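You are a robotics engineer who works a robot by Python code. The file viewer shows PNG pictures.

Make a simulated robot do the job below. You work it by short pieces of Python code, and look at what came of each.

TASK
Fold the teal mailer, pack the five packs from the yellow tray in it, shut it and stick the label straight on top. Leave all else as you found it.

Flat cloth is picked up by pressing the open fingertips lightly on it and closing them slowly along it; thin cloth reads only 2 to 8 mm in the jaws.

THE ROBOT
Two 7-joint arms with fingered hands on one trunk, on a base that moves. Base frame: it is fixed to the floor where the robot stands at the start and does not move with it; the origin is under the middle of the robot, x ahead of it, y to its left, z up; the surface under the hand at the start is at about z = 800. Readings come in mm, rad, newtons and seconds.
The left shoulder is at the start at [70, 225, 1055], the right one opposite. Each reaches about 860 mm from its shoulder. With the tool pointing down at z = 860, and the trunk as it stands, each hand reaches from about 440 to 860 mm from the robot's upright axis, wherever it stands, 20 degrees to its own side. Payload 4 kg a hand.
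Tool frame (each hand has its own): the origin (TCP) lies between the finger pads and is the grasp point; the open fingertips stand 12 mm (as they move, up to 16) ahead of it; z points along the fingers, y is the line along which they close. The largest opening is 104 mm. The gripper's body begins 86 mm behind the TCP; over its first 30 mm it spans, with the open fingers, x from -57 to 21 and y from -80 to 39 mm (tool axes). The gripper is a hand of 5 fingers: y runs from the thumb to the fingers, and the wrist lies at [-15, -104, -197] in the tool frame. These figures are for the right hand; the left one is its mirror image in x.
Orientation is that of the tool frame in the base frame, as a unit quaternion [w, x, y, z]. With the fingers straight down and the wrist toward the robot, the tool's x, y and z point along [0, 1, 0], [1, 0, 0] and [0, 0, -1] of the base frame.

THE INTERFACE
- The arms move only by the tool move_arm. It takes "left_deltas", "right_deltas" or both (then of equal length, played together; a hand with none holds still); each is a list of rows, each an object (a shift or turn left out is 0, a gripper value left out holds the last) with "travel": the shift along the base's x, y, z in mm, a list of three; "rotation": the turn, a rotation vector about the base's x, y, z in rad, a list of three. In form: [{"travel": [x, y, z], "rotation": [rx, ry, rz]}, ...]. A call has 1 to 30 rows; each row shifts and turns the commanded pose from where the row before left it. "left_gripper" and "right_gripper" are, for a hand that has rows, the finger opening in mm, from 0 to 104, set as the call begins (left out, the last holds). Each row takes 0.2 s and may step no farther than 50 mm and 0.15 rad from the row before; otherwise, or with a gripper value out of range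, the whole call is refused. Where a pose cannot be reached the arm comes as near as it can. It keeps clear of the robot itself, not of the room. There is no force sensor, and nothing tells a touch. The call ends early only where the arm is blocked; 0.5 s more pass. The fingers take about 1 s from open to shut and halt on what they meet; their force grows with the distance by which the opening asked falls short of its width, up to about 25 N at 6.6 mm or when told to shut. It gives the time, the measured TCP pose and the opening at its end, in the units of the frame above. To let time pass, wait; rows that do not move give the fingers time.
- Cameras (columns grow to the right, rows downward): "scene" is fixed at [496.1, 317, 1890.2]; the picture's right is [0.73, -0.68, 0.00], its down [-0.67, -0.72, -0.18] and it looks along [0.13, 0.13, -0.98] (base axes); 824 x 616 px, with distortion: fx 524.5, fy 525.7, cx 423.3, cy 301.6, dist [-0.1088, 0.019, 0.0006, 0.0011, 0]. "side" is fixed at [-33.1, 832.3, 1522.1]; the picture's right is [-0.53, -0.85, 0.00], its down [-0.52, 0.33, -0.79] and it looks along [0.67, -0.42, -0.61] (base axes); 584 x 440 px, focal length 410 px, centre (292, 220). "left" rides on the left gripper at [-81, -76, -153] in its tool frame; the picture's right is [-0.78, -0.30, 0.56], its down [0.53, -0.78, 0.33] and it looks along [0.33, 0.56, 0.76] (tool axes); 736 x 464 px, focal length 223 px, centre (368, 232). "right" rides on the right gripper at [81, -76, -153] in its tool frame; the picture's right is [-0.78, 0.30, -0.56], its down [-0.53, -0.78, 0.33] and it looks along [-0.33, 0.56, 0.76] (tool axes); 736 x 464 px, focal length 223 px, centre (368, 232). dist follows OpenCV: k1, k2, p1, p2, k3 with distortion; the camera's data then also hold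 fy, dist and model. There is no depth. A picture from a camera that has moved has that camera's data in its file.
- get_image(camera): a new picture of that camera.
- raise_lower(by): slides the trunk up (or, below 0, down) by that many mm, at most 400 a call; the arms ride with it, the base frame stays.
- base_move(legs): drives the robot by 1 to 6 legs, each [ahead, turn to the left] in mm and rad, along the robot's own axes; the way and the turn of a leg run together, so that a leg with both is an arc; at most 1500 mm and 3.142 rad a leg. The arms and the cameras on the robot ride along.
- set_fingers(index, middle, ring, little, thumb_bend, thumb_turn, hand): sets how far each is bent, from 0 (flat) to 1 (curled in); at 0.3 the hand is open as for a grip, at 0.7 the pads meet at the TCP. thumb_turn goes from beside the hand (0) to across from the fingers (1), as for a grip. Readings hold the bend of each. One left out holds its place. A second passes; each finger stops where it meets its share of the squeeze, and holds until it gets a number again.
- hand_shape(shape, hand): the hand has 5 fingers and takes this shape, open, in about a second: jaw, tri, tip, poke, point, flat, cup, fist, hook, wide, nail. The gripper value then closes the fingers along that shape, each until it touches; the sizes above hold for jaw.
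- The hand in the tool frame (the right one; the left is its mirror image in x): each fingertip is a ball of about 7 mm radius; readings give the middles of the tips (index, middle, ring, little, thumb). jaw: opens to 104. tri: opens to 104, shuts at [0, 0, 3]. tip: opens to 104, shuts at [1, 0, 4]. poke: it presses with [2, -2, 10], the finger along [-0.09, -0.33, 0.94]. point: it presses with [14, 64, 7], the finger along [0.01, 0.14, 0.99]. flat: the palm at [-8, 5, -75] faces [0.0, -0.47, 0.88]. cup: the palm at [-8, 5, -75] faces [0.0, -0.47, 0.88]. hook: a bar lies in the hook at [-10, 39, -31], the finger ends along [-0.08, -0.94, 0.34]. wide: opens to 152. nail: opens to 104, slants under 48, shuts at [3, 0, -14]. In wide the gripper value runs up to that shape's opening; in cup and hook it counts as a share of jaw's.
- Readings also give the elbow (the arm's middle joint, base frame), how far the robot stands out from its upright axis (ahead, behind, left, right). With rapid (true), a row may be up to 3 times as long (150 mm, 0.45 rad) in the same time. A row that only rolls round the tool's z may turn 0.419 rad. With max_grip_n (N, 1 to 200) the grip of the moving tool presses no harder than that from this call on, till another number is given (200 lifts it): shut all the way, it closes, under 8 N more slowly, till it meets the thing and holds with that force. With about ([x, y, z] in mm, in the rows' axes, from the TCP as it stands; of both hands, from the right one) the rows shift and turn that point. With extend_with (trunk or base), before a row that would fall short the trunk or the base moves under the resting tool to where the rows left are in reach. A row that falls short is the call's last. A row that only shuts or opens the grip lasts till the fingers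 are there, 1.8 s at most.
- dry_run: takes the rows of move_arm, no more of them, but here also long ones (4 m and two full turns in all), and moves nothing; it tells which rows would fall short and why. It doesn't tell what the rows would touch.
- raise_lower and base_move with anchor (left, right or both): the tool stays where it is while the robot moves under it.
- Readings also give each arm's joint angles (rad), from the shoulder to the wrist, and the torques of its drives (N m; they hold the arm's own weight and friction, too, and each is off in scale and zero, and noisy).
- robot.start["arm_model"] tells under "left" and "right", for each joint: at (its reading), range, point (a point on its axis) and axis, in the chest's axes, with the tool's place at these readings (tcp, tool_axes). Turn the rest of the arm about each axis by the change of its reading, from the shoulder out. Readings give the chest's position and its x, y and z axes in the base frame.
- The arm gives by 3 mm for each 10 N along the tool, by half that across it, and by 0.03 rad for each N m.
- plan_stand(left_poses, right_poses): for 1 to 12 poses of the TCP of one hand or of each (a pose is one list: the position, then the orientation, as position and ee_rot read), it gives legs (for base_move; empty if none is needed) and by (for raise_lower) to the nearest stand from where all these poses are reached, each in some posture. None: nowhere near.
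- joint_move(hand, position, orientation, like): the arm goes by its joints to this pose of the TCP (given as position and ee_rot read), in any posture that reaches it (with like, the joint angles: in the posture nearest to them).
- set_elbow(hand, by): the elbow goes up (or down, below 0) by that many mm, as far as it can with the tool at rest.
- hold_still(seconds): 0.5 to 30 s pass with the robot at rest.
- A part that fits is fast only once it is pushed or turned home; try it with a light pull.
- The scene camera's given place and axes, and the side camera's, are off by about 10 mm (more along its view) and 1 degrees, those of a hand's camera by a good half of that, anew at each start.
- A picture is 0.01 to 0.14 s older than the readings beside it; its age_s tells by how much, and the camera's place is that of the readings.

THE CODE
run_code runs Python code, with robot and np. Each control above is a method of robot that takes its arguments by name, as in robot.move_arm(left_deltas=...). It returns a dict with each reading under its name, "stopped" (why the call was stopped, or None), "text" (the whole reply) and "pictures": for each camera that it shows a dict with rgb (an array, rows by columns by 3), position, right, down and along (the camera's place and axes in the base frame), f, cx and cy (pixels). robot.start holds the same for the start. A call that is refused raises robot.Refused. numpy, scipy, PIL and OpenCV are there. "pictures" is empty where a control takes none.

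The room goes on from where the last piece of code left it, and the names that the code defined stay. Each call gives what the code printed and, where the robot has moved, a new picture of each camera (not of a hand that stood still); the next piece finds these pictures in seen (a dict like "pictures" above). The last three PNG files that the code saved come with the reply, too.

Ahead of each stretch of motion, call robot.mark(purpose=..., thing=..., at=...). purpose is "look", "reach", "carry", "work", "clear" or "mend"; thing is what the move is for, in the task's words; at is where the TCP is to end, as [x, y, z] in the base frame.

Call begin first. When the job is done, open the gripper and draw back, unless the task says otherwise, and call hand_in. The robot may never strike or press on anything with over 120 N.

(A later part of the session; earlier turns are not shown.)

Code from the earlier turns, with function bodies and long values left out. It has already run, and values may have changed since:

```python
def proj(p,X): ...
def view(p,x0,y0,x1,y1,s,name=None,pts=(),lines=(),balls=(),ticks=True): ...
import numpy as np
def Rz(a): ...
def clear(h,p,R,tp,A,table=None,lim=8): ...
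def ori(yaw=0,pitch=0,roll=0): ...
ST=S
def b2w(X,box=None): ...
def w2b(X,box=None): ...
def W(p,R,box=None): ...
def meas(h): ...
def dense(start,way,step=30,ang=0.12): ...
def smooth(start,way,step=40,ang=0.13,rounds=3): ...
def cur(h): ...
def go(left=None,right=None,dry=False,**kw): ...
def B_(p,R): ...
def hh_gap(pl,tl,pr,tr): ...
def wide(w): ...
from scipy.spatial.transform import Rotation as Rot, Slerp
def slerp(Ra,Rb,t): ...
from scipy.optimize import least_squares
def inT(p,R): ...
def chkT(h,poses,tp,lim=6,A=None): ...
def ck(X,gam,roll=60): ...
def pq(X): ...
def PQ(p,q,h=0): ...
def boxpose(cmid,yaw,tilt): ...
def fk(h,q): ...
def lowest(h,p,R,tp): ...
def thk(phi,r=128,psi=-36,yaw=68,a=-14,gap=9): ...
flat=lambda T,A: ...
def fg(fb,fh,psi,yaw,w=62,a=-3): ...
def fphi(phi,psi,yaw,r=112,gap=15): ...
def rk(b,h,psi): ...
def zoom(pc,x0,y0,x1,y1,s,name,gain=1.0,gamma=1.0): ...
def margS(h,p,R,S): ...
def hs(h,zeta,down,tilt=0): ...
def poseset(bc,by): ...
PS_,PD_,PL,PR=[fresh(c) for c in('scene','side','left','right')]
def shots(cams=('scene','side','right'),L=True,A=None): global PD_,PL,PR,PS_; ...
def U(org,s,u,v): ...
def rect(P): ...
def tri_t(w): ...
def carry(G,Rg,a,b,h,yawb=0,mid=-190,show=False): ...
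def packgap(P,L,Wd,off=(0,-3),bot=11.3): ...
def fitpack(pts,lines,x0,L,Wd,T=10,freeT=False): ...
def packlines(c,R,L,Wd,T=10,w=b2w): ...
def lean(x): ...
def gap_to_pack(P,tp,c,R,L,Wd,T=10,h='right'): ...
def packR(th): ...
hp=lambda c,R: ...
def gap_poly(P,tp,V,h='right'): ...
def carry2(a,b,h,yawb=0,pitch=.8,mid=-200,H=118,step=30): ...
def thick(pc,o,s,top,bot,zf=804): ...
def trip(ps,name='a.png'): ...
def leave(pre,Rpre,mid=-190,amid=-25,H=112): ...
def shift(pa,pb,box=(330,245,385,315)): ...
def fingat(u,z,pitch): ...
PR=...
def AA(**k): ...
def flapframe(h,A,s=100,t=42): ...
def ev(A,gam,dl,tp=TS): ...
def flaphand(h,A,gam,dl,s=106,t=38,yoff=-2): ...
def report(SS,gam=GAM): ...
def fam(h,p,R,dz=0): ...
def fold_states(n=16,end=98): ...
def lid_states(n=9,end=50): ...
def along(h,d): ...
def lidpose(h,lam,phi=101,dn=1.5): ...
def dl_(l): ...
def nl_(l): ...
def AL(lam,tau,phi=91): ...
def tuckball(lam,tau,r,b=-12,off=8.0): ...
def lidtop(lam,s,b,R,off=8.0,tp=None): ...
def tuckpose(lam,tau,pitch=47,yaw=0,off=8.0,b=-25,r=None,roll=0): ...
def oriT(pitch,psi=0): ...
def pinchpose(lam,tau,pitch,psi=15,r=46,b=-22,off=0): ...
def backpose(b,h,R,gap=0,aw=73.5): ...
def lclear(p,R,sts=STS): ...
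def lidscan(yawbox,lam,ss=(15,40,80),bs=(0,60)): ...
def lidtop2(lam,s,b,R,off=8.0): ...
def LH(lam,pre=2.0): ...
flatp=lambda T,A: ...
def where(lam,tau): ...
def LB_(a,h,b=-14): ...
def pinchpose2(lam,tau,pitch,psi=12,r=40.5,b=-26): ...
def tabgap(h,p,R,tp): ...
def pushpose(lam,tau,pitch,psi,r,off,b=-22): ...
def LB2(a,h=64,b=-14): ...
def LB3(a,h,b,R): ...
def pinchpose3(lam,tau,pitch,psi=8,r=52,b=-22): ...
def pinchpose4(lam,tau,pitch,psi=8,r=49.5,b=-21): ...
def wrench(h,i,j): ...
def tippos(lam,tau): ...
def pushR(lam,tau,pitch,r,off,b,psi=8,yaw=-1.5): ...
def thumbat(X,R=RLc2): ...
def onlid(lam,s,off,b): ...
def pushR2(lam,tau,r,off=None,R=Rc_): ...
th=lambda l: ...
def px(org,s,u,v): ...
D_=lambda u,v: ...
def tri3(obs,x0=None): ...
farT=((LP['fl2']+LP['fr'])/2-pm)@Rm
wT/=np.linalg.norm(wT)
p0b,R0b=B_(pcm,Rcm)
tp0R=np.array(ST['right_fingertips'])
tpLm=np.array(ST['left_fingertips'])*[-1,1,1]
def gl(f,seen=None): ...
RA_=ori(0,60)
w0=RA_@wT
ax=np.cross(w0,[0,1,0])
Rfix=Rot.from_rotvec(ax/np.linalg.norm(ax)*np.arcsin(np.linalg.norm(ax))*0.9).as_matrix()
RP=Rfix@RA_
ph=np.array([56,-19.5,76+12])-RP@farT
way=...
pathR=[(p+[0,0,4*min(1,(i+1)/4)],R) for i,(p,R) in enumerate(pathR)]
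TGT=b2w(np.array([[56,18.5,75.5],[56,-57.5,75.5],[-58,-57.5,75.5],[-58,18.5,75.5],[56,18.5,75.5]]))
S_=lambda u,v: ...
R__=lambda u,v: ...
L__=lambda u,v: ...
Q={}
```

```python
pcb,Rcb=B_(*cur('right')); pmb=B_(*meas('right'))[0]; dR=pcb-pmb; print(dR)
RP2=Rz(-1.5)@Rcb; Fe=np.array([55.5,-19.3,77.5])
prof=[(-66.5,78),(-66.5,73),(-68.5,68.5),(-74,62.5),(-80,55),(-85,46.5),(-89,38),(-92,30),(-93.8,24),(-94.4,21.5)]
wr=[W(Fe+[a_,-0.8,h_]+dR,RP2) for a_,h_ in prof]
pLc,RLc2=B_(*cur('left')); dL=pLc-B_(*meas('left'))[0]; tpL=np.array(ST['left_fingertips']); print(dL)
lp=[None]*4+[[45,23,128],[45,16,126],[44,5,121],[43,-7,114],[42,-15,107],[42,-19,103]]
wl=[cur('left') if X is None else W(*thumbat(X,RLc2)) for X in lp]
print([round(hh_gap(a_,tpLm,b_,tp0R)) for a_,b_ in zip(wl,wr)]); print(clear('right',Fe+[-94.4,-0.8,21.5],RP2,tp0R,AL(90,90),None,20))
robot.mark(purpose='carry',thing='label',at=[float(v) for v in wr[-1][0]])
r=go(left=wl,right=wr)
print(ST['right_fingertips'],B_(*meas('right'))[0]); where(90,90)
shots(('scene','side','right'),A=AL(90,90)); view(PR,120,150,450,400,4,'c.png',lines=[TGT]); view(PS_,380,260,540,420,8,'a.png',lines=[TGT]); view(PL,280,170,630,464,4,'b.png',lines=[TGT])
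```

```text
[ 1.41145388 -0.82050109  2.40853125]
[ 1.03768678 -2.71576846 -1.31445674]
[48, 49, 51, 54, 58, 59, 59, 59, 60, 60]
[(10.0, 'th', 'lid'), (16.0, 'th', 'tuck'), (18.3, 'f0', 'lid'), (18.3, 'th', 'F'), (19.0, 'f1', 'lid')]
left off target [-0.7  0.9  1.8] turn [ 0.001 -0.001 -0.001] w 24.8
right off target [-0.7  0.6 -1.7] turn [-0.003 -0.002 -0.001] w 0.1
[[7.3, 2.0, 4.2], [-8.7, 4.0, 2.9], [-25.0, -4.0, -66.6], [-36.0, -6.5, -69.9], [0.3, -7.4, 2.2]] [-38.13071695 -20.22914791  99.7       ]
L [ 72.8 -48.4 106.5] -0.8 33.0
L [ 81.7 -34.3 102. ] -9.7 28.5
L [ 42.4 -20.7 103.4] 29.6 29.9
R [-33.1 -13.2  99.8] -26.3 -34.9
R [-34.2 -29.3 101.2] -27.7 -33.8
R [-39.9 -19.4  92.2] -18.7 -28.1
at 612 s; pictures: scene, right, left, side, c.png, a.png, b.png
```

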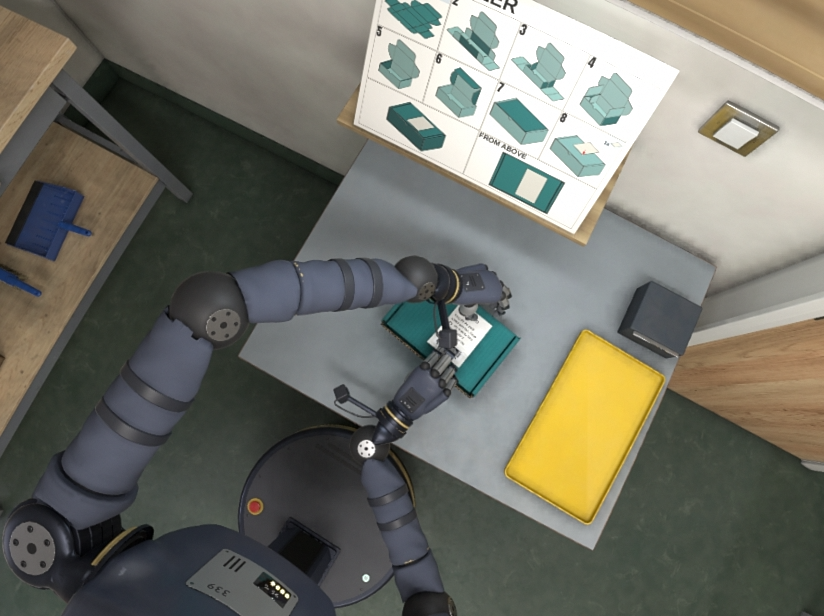

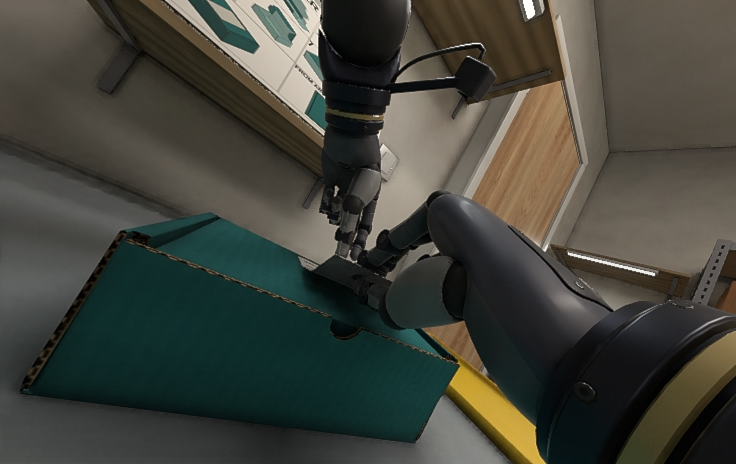

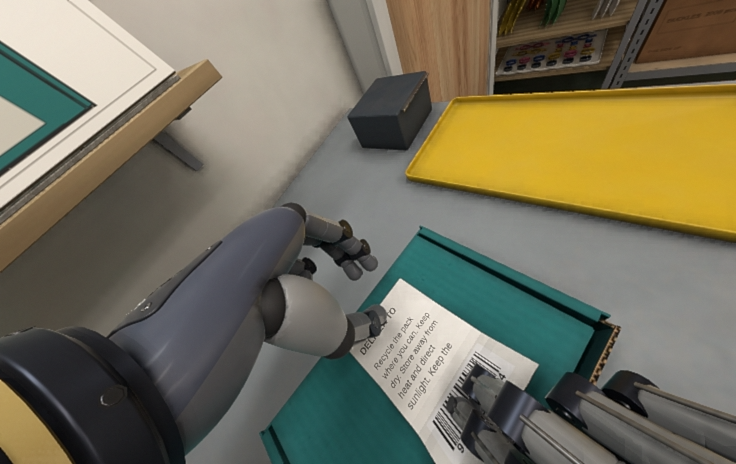

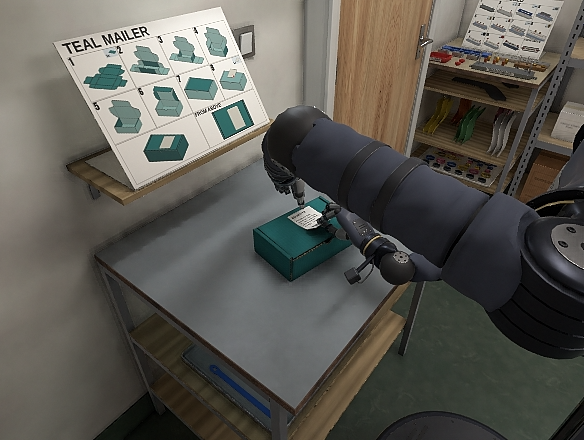

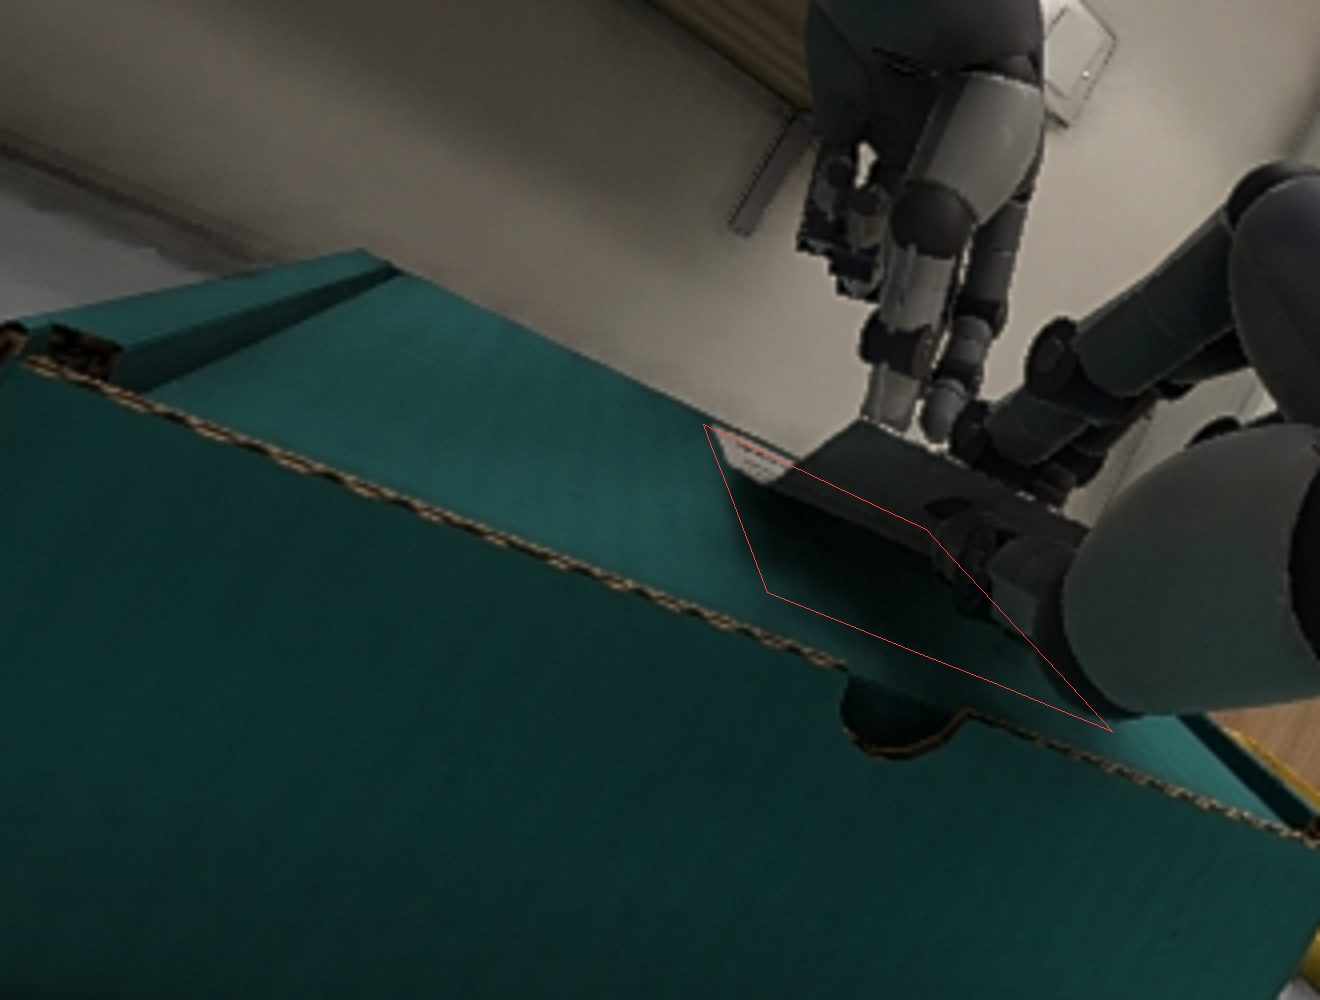

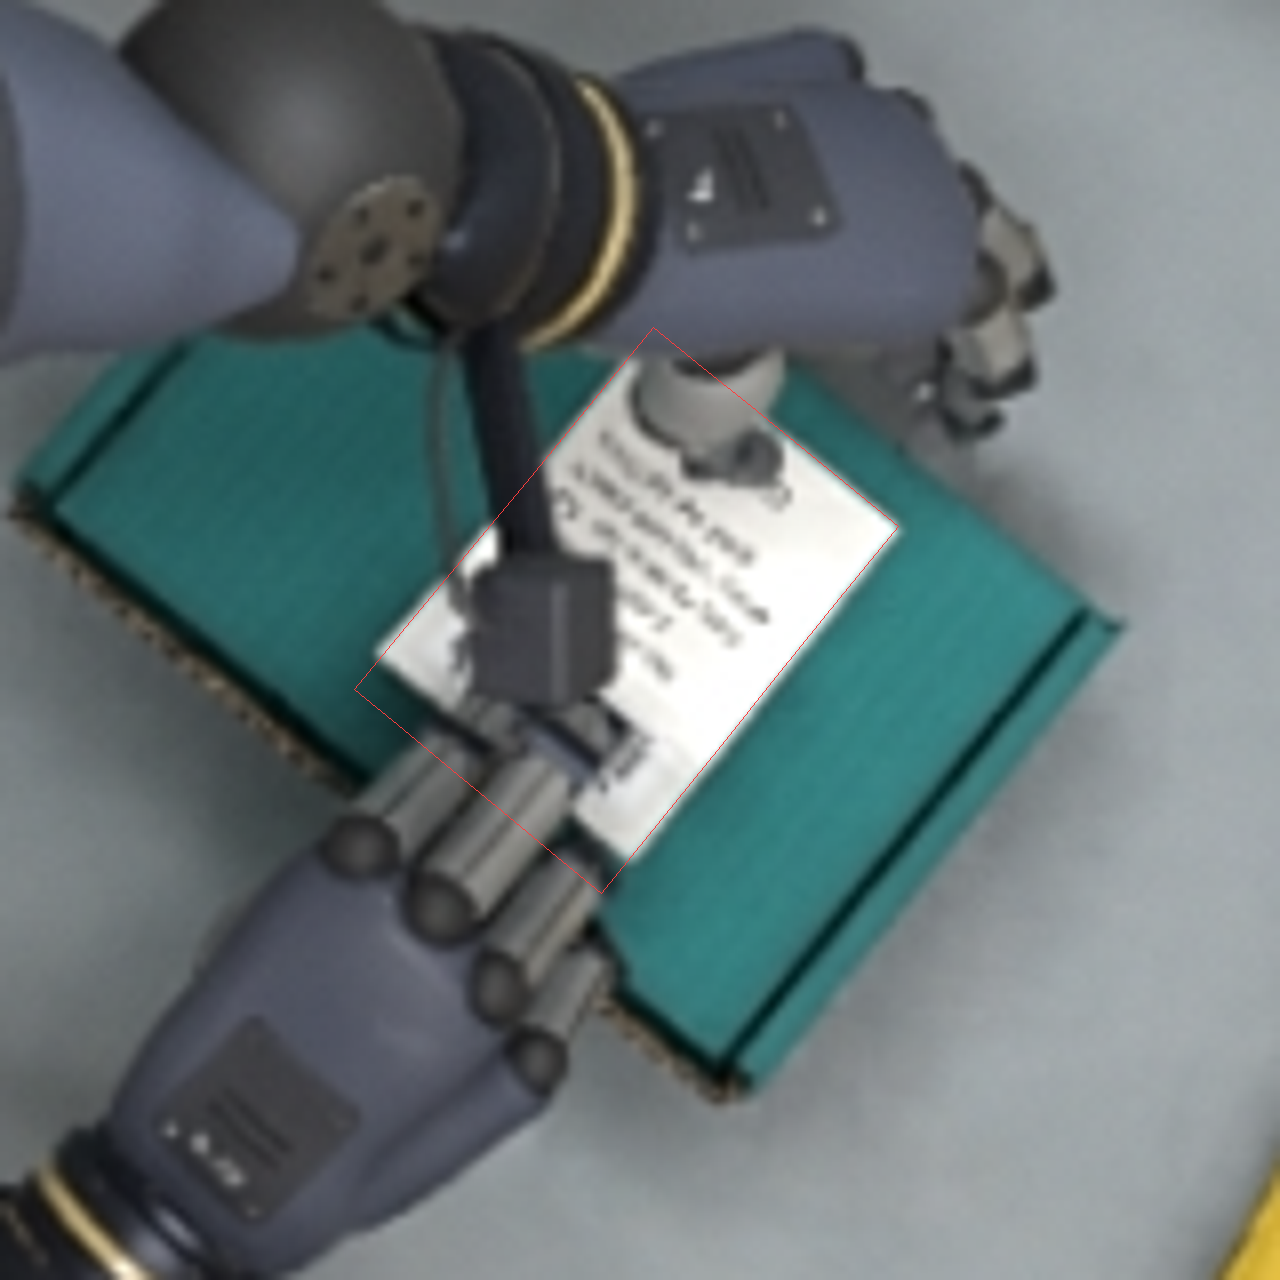

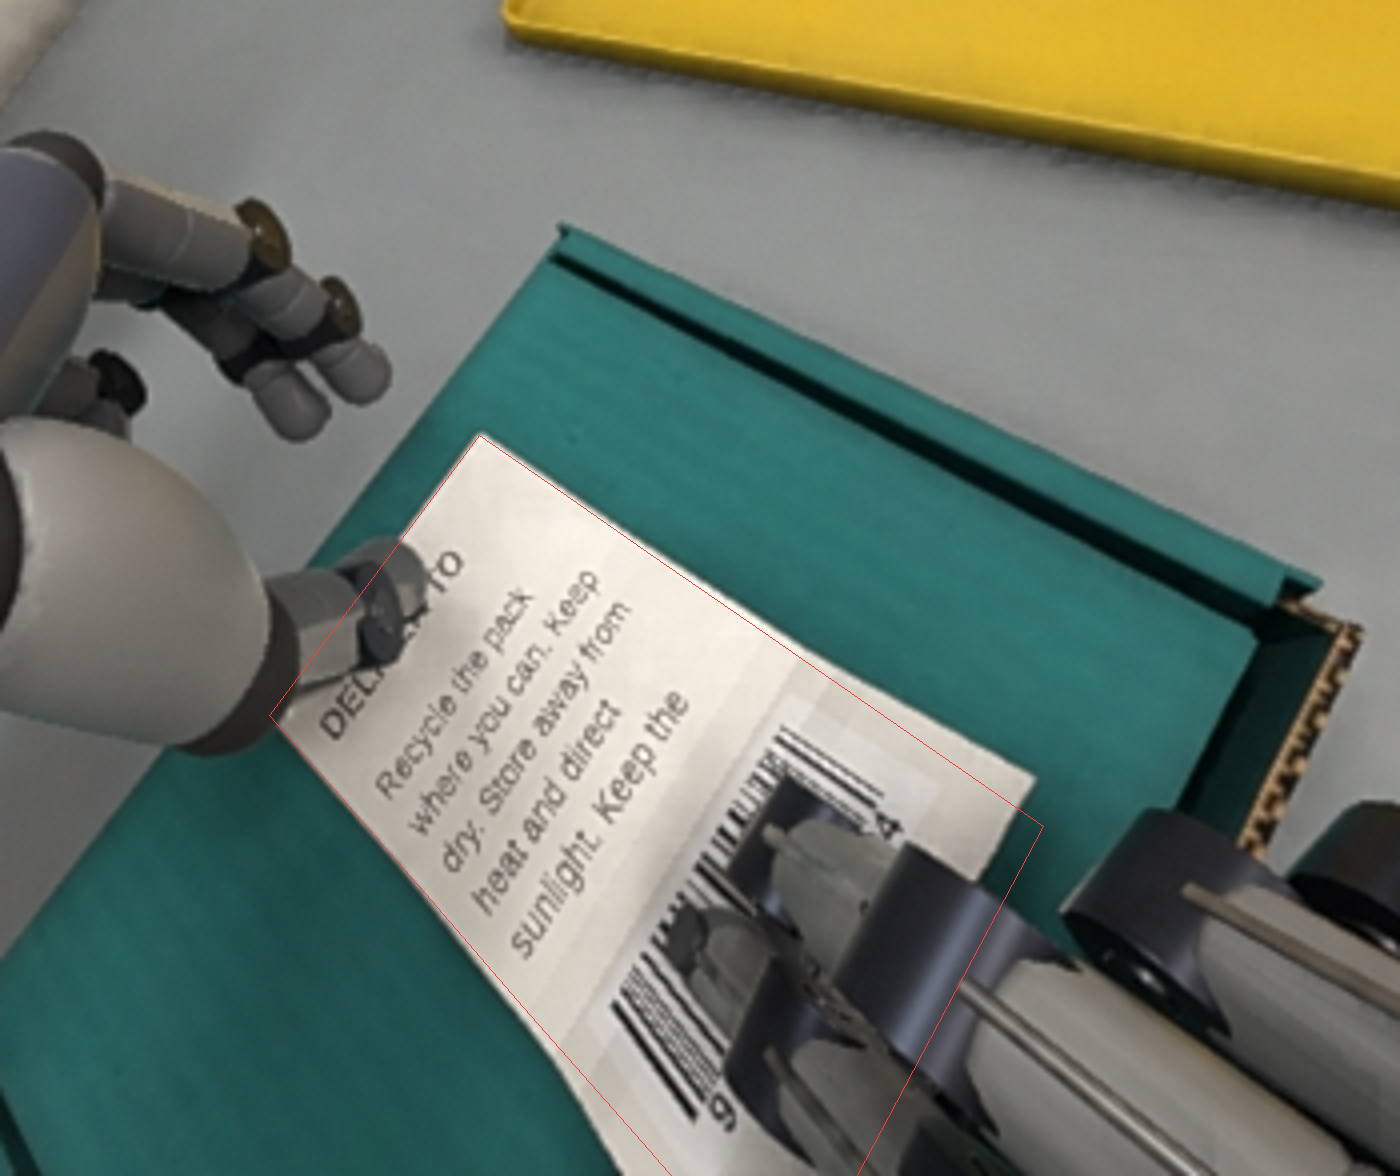

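```python
L__=lambda u,v:(PL,px((280,170),4,u,v))
for n,o in dict(labFR=[S_(900,527),L__(481,434)],labFL=[R__(710,424),L__(277,715)],lidFR=[S_(724,1066),L__(1258,641)],lidBR=[S_(1081,605),L__(551,261)],wallFR=[S_(752,1088),L__(1322,582)],nr=[S_(630,862),L__(1036,776)],nl=[S_(373,650),R__(863,419)]).items():
    X,e=tri3(o); print(n,w2b(X).round(1),e.round(1))
def onb(pc,uv,b):
    f=lambda x: np.ravel(proj(pc,b2w(np.array([x[0],b,x[1]]))))-uv
    return least_squares(f,[0,75]).x.round(1)
for uv in [(152,388),(270,335),(400,277)]: print('lid left edge',onb(*R__(*uv),103))
for uv in [(122,347),(260,303),(388,262)]: print('wall top inner',onb(*R__(*uv),104.5))
for uv in [(710,424),(730,468),(770,484),(863,419)]: print('label left edge',onb(*R__(*uv),18))
view(PD_,240,180,380,290,9,'b.png',lines=[TGT])
```

```text
labFR [ 55.2 -57.4  78.4] [0.4 0.2]
labFL [54.8 17.4 76.6] [0.5 0.4]
lidFR [ -70.9 -104.3   68. ] [0.4 0.1]
lidBR [  67.7 -102.7   79. ] [0.6 0.3]
wallFR [ -71.1 -112.1   82.8] [0. 0.]
nr [-50.1 -57.7 109.5] [0.9 0.2]
nl [-51.7  17.6 106.7] [1.5 0.6]
lid left edge [-51.9  68.7]
lid left edge [-11.   69.8]
lid left edge [82.7 72.2]
wall top inner [-64.3  76.1]
wall top inner [-21.3  76.5]
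wall top inner [63.8 77.4]
label left edge [54.4 76.9]
label left edge [ 9.1 77.5]
label left edge [-25.5  84.9]
label left edge [-54.1 106.8]
at 612 s; pictures: b.png
```

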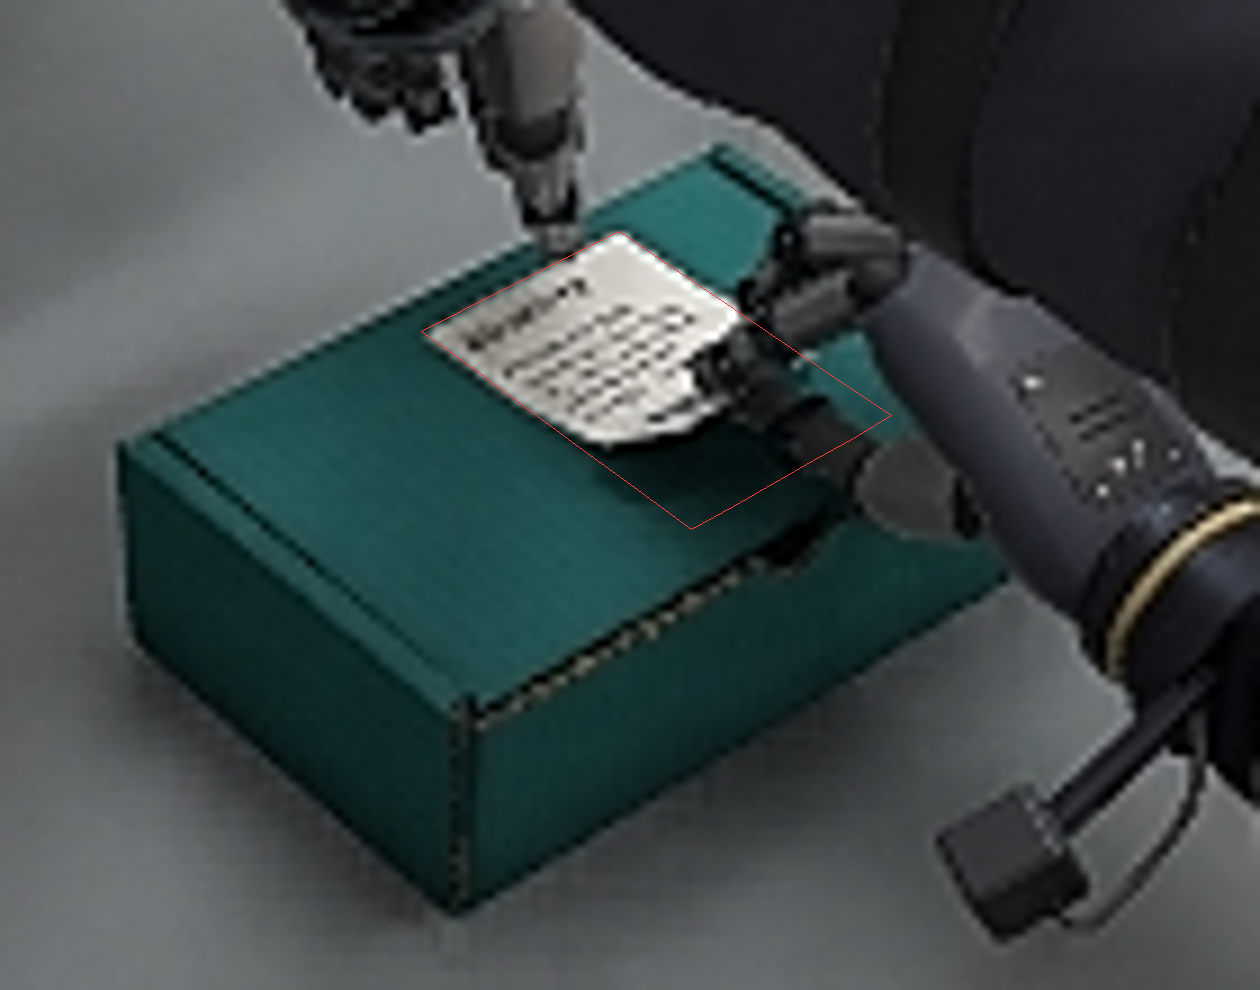

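```python
dL=B_(*cur('left'))[0]-B_(*meas('left'))[0]; print(dL)
wl=[W(*thumbat(X,RLc2)) for X in ([41,-19.5,94],[40,-19.5,87],[40,-19.5,83],[40,-19.5,80.5],[40,-19.5,80.5])]
robot.mark(purpose='work',thing='label',at=[float(v) for v in wl[-1][0]])
r=go(left=wl); where(90,90); print(ST['left_fingertips'])
pcb,Rcb=B_(*cur('right'))
wr=[W(pcb+d,Rcb) for d in ([0,0,0.5],[0,0,2],[-1,0,3.5],[-6,0,5],[-15,0,6],[-28,0,7],[-45,-2,10],[-62,-8,16])]
robot.mark(purpose='clear',thing='label',at=[float(v) for v in wr[-1][0]])
r=go(right=wr,right_gripper=16); where(90,90)
shots(('scene','side','right'),A=AL(90,90)); view(PR,120,150,450,400,4,'c.png'); view(PS_,380,260,540,420,8,'a.png',lines=[TGT]); view(PL,280,170,630,464,4,'b.png',lines=[TGT])
```

```text
[ 0.6105137  -1.01026761 -1.76004736]
left off target [-0.9  1.1  7.1] turn [ 0.002 -0.002  0.   ] w 28.0
L [ 70.3 -47.   88.9] 1.7 15.4
L [ 79.2 -32.9  84.5] -7.2 11.0
L [ 39.6 -20.   86.9] 32.4 13.4
R [-33.8 -14.3  99.6] -26.1 -34.2
R [-34.9 -30.4 101. ] -27.5 -33.1
R [-40.6 -20.5  92. ] -18.5 -27.4
[[-8.0, 19.4, 4.0], [9.2, 19.3, 4.3], [25.4, -6.6, -55.0], [37.5, -7.9, -61.8], [-1.4, -20.9, 1.5]]
right off target [-0.4 -0.   0.3] turn [-0.004 -0.007 -0.002] w 15.7
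L [ 69.8 -47.1  89.4] 2.2 15.9
L [ 78.6 -33.   85. ] -6.6 11.5
L [ 39.8 -18.8  85. ] 32.2 11.5
R [-89.2 -20.7 129.2] -55.7 21.2
R [-89.3 -39.6 128.3] -54.8 21.3
R [-105.2  -27.6  102.8] -29.3 37.2
at 617 s; pictures: scene, right, left, side, c.png, a.png, b.png
```

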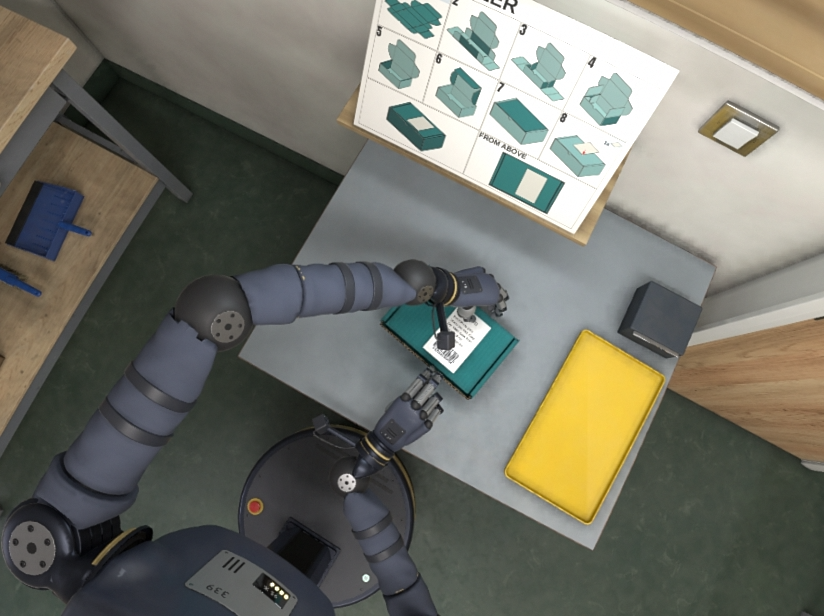

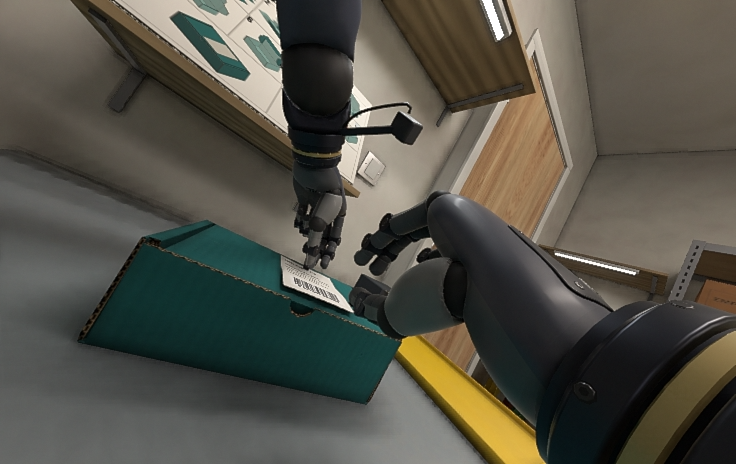

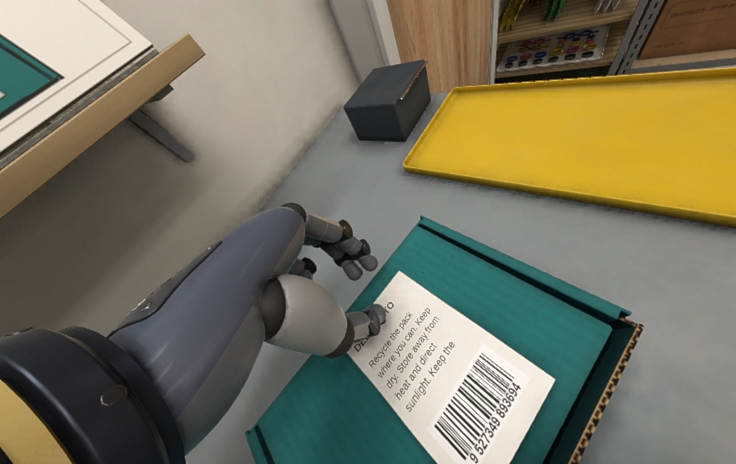

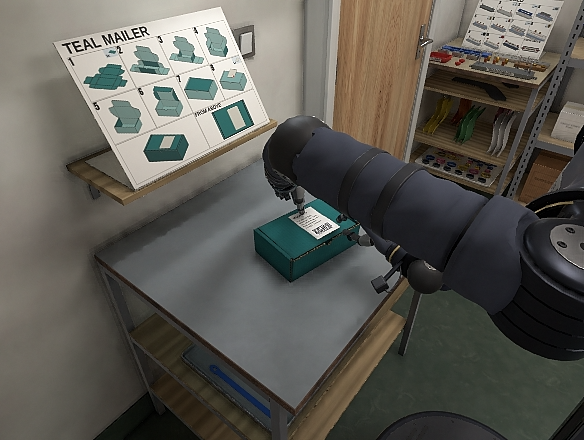

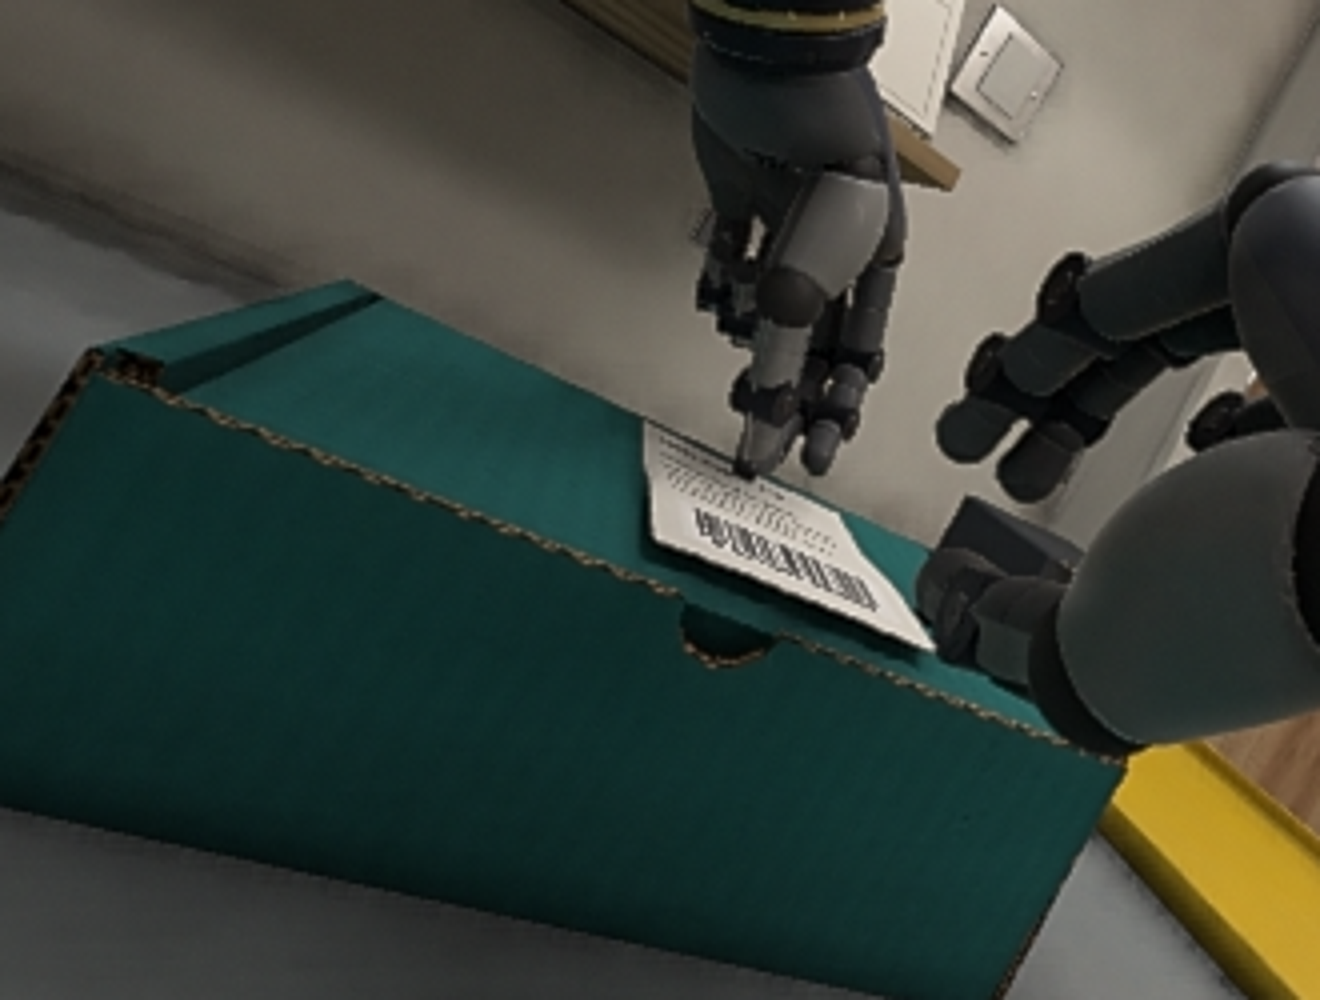

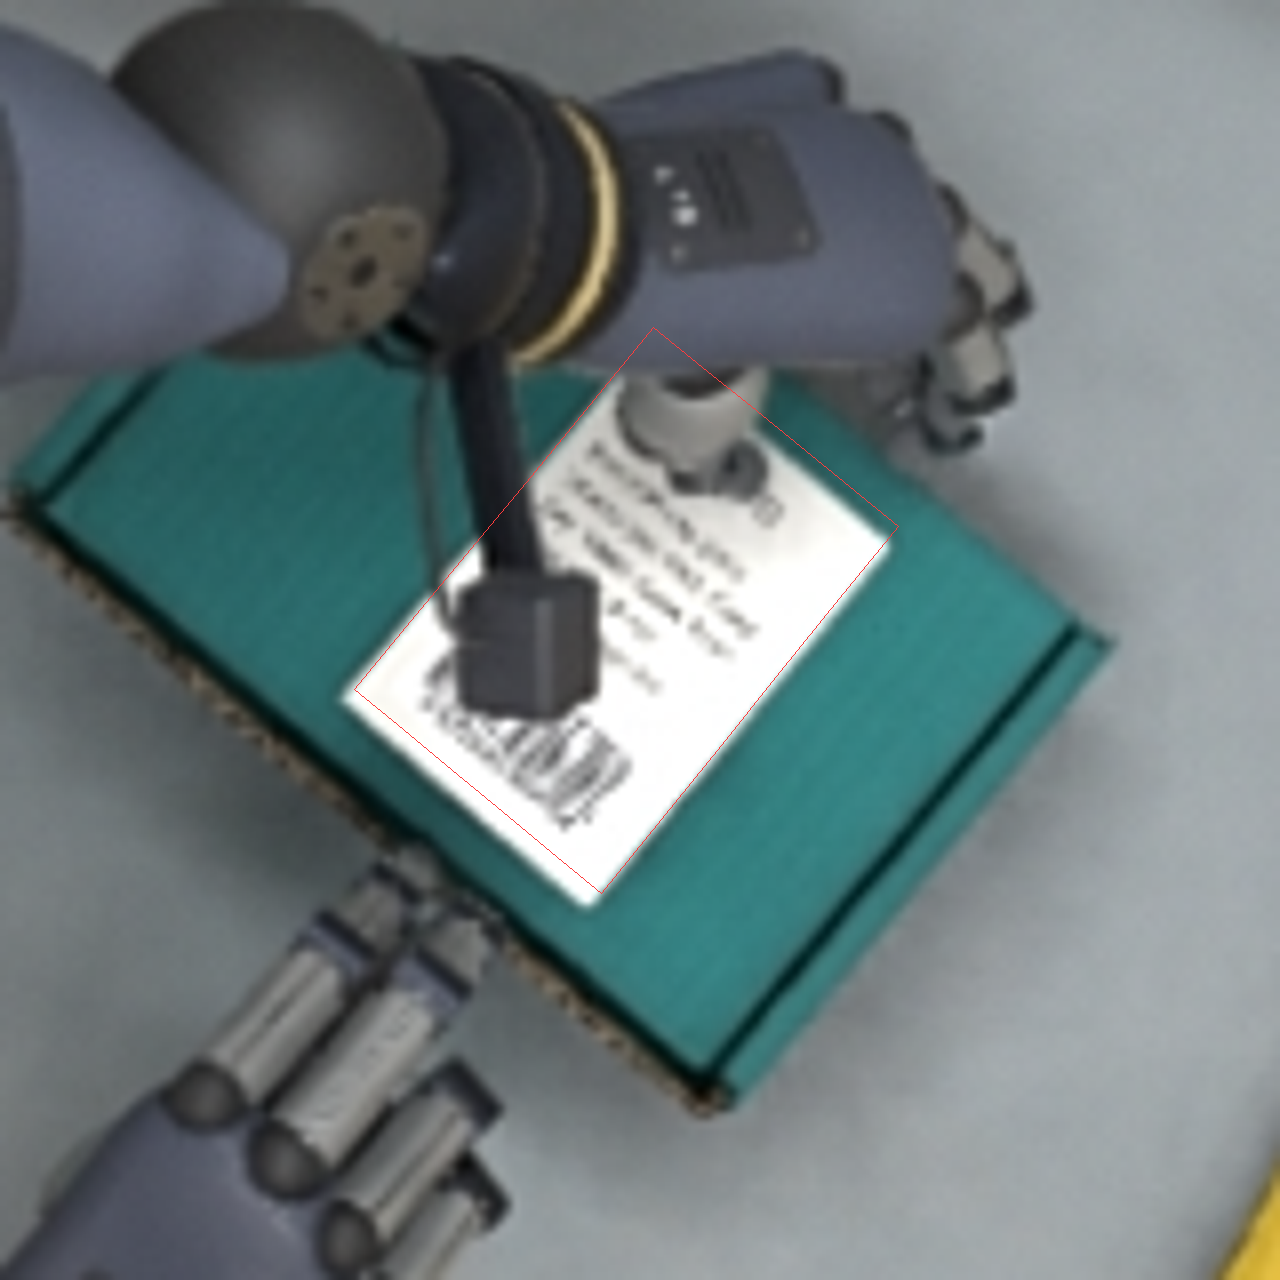

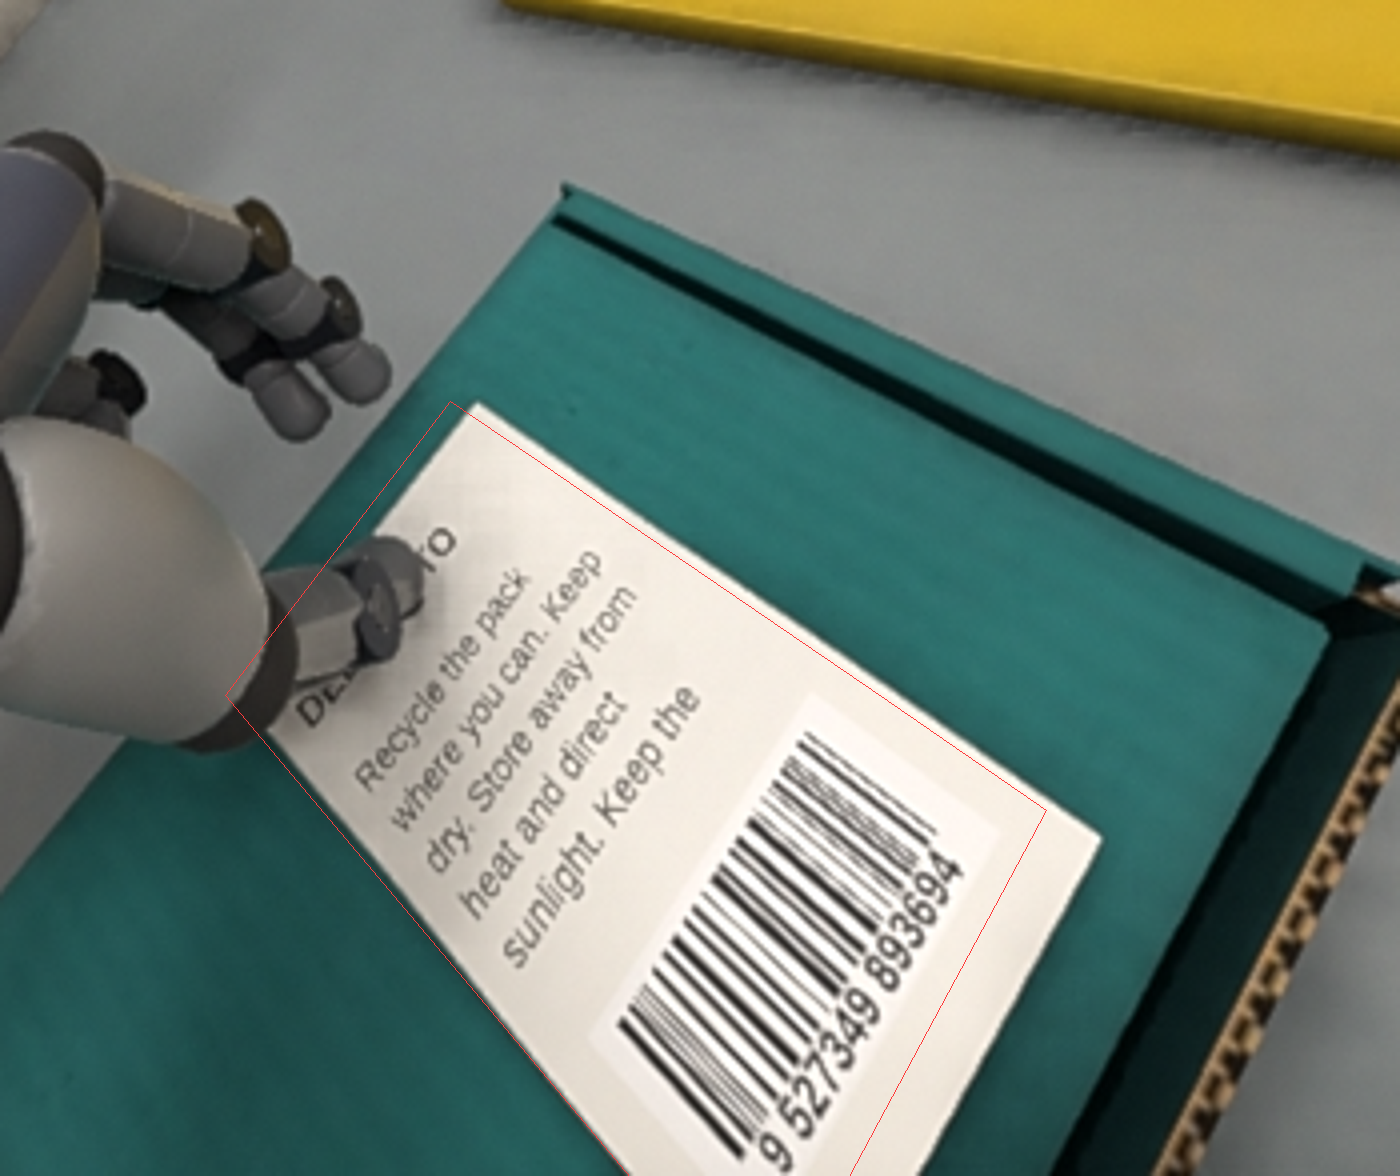

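```python
RL3=Rot.from_rotvec([0,np.radians(-4.5),0]).as_matrix()@RLc2; RLh=slerp(RLc2,RL3,0.5)
print((tpL[[0,1,4]]@RL3.T-tpL[4]@RL3.T).round(1))
seqL=[([40,-19.5,88],RLc2),([33,-19.5,97],RLc2),([14,-19.5,100],RLh),([-2,-19.5,95],RL3),([-4,-19.5,87],RL3),([-4,-19.5,82],RL3),([-4,-19.5,80],RL3),([-4,-19.5,80],RL3),([-4,-19.5,80],RL3),
([-4,-19.5,88],RL3),([-11,-19.5,96],RL3),([-27,-19.5,98],RL3),([-40,-19.5,93],RL3),([-42,-19.5,85.5],RL3),([-42,-19.5,80.5],RL3),([-42,-19.5,78],RL3),([-42,-19.5,78],RL3),([-42,-19.5,78],RL3)]
wl=[W(*thumbat(X,R)) for X,R in seqL]
pcb,Rcb=B_(*cur('right'))
wr=smooth(cur('right'),[W(pcb+[-25,-40,25],Rcb),W(np.array([-140,-170,200.]),ori(-5,52))],step=24,ang=0.08); print(len(wr))
wr+=[wr[-1]]*(len(wl)-len(wr))
print([round(hh_gap(a_,tpLm,b_,tri_t(70))) for a_,b_ in zip(wl,wr)])
print(go(left=wl,right=wr,dry=True))
robot.mark(purpose='work',thing='label',at=[float(v) for v in wl[-1][0]])
r=go(left=wl,right=wr,right_gripper=70); where(90,90); print(ST['left_fingertips'])
shots(('scene','side','right'),A=AL(90,90)); view(PD_,240,180,380,290,9,'c.png'); view(PR,60,150,400,400,4,'a.png'); view(PL,220,120,570,464,4,'b.png')
```

```text
[[ 30.1 -27.7   5.4]
 [ 39.2 -13.6   1.7]
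 [  0.   -0.    0. ]]
8
[68, 72, 60, 54, 64, 79, 97, 115, 115, 114, 113, 111, 109, 110, 111, 111, 111, 111]
every row is in reach
left fingertips at the last pose, as now bent (base frame): [[632.0, 326.0, 883.0], [639.0, 342.0, 879.0], [619.0, 381.0, 930.0], [623.0, 393.0, 934.0], [598.0, 350.0, 876.0]]
right fingertips at the last pose, as now bent (base frame): [[532.0, 198.0, 1008.0], [533.0, 181.0, 1009.0], [473.0, 161.0, 1028.0], [469.0, 149.0, 1031.0], [513.0, 188.0, 985.0]]
None
left off target [-2.   0.1  7. ] turn [0.002 0.003 0.001] w 25.0
right off target [-5.7  0.2 -2.7] turn [-0.003 -0.003  0.004] w 71.0
L [-13.2 -47.8  88.6] 85.2 15.1
L [ -4.1 -33.7  84.8] 76.1 11.3
L [-42.5 -20.3  82.8] 114.5 9.3
R [-116.7 -162.4  227.8] -154.3 48.7
R [-118.1 -180.2  228.2] -154.7 50.1
R [-169.4 -167.6  161. ] -87.5 101.4
[[-8.0, 19.4, 4.0], [9.2, 19.3, 4.3], [25.4, -6.6, -55.0], [37.5, -7.9, -61.8], [0.0, -20.4, 2.9]]
at 622 s; pictures: scene, right, left, side, c.png, a.png, b.png
```

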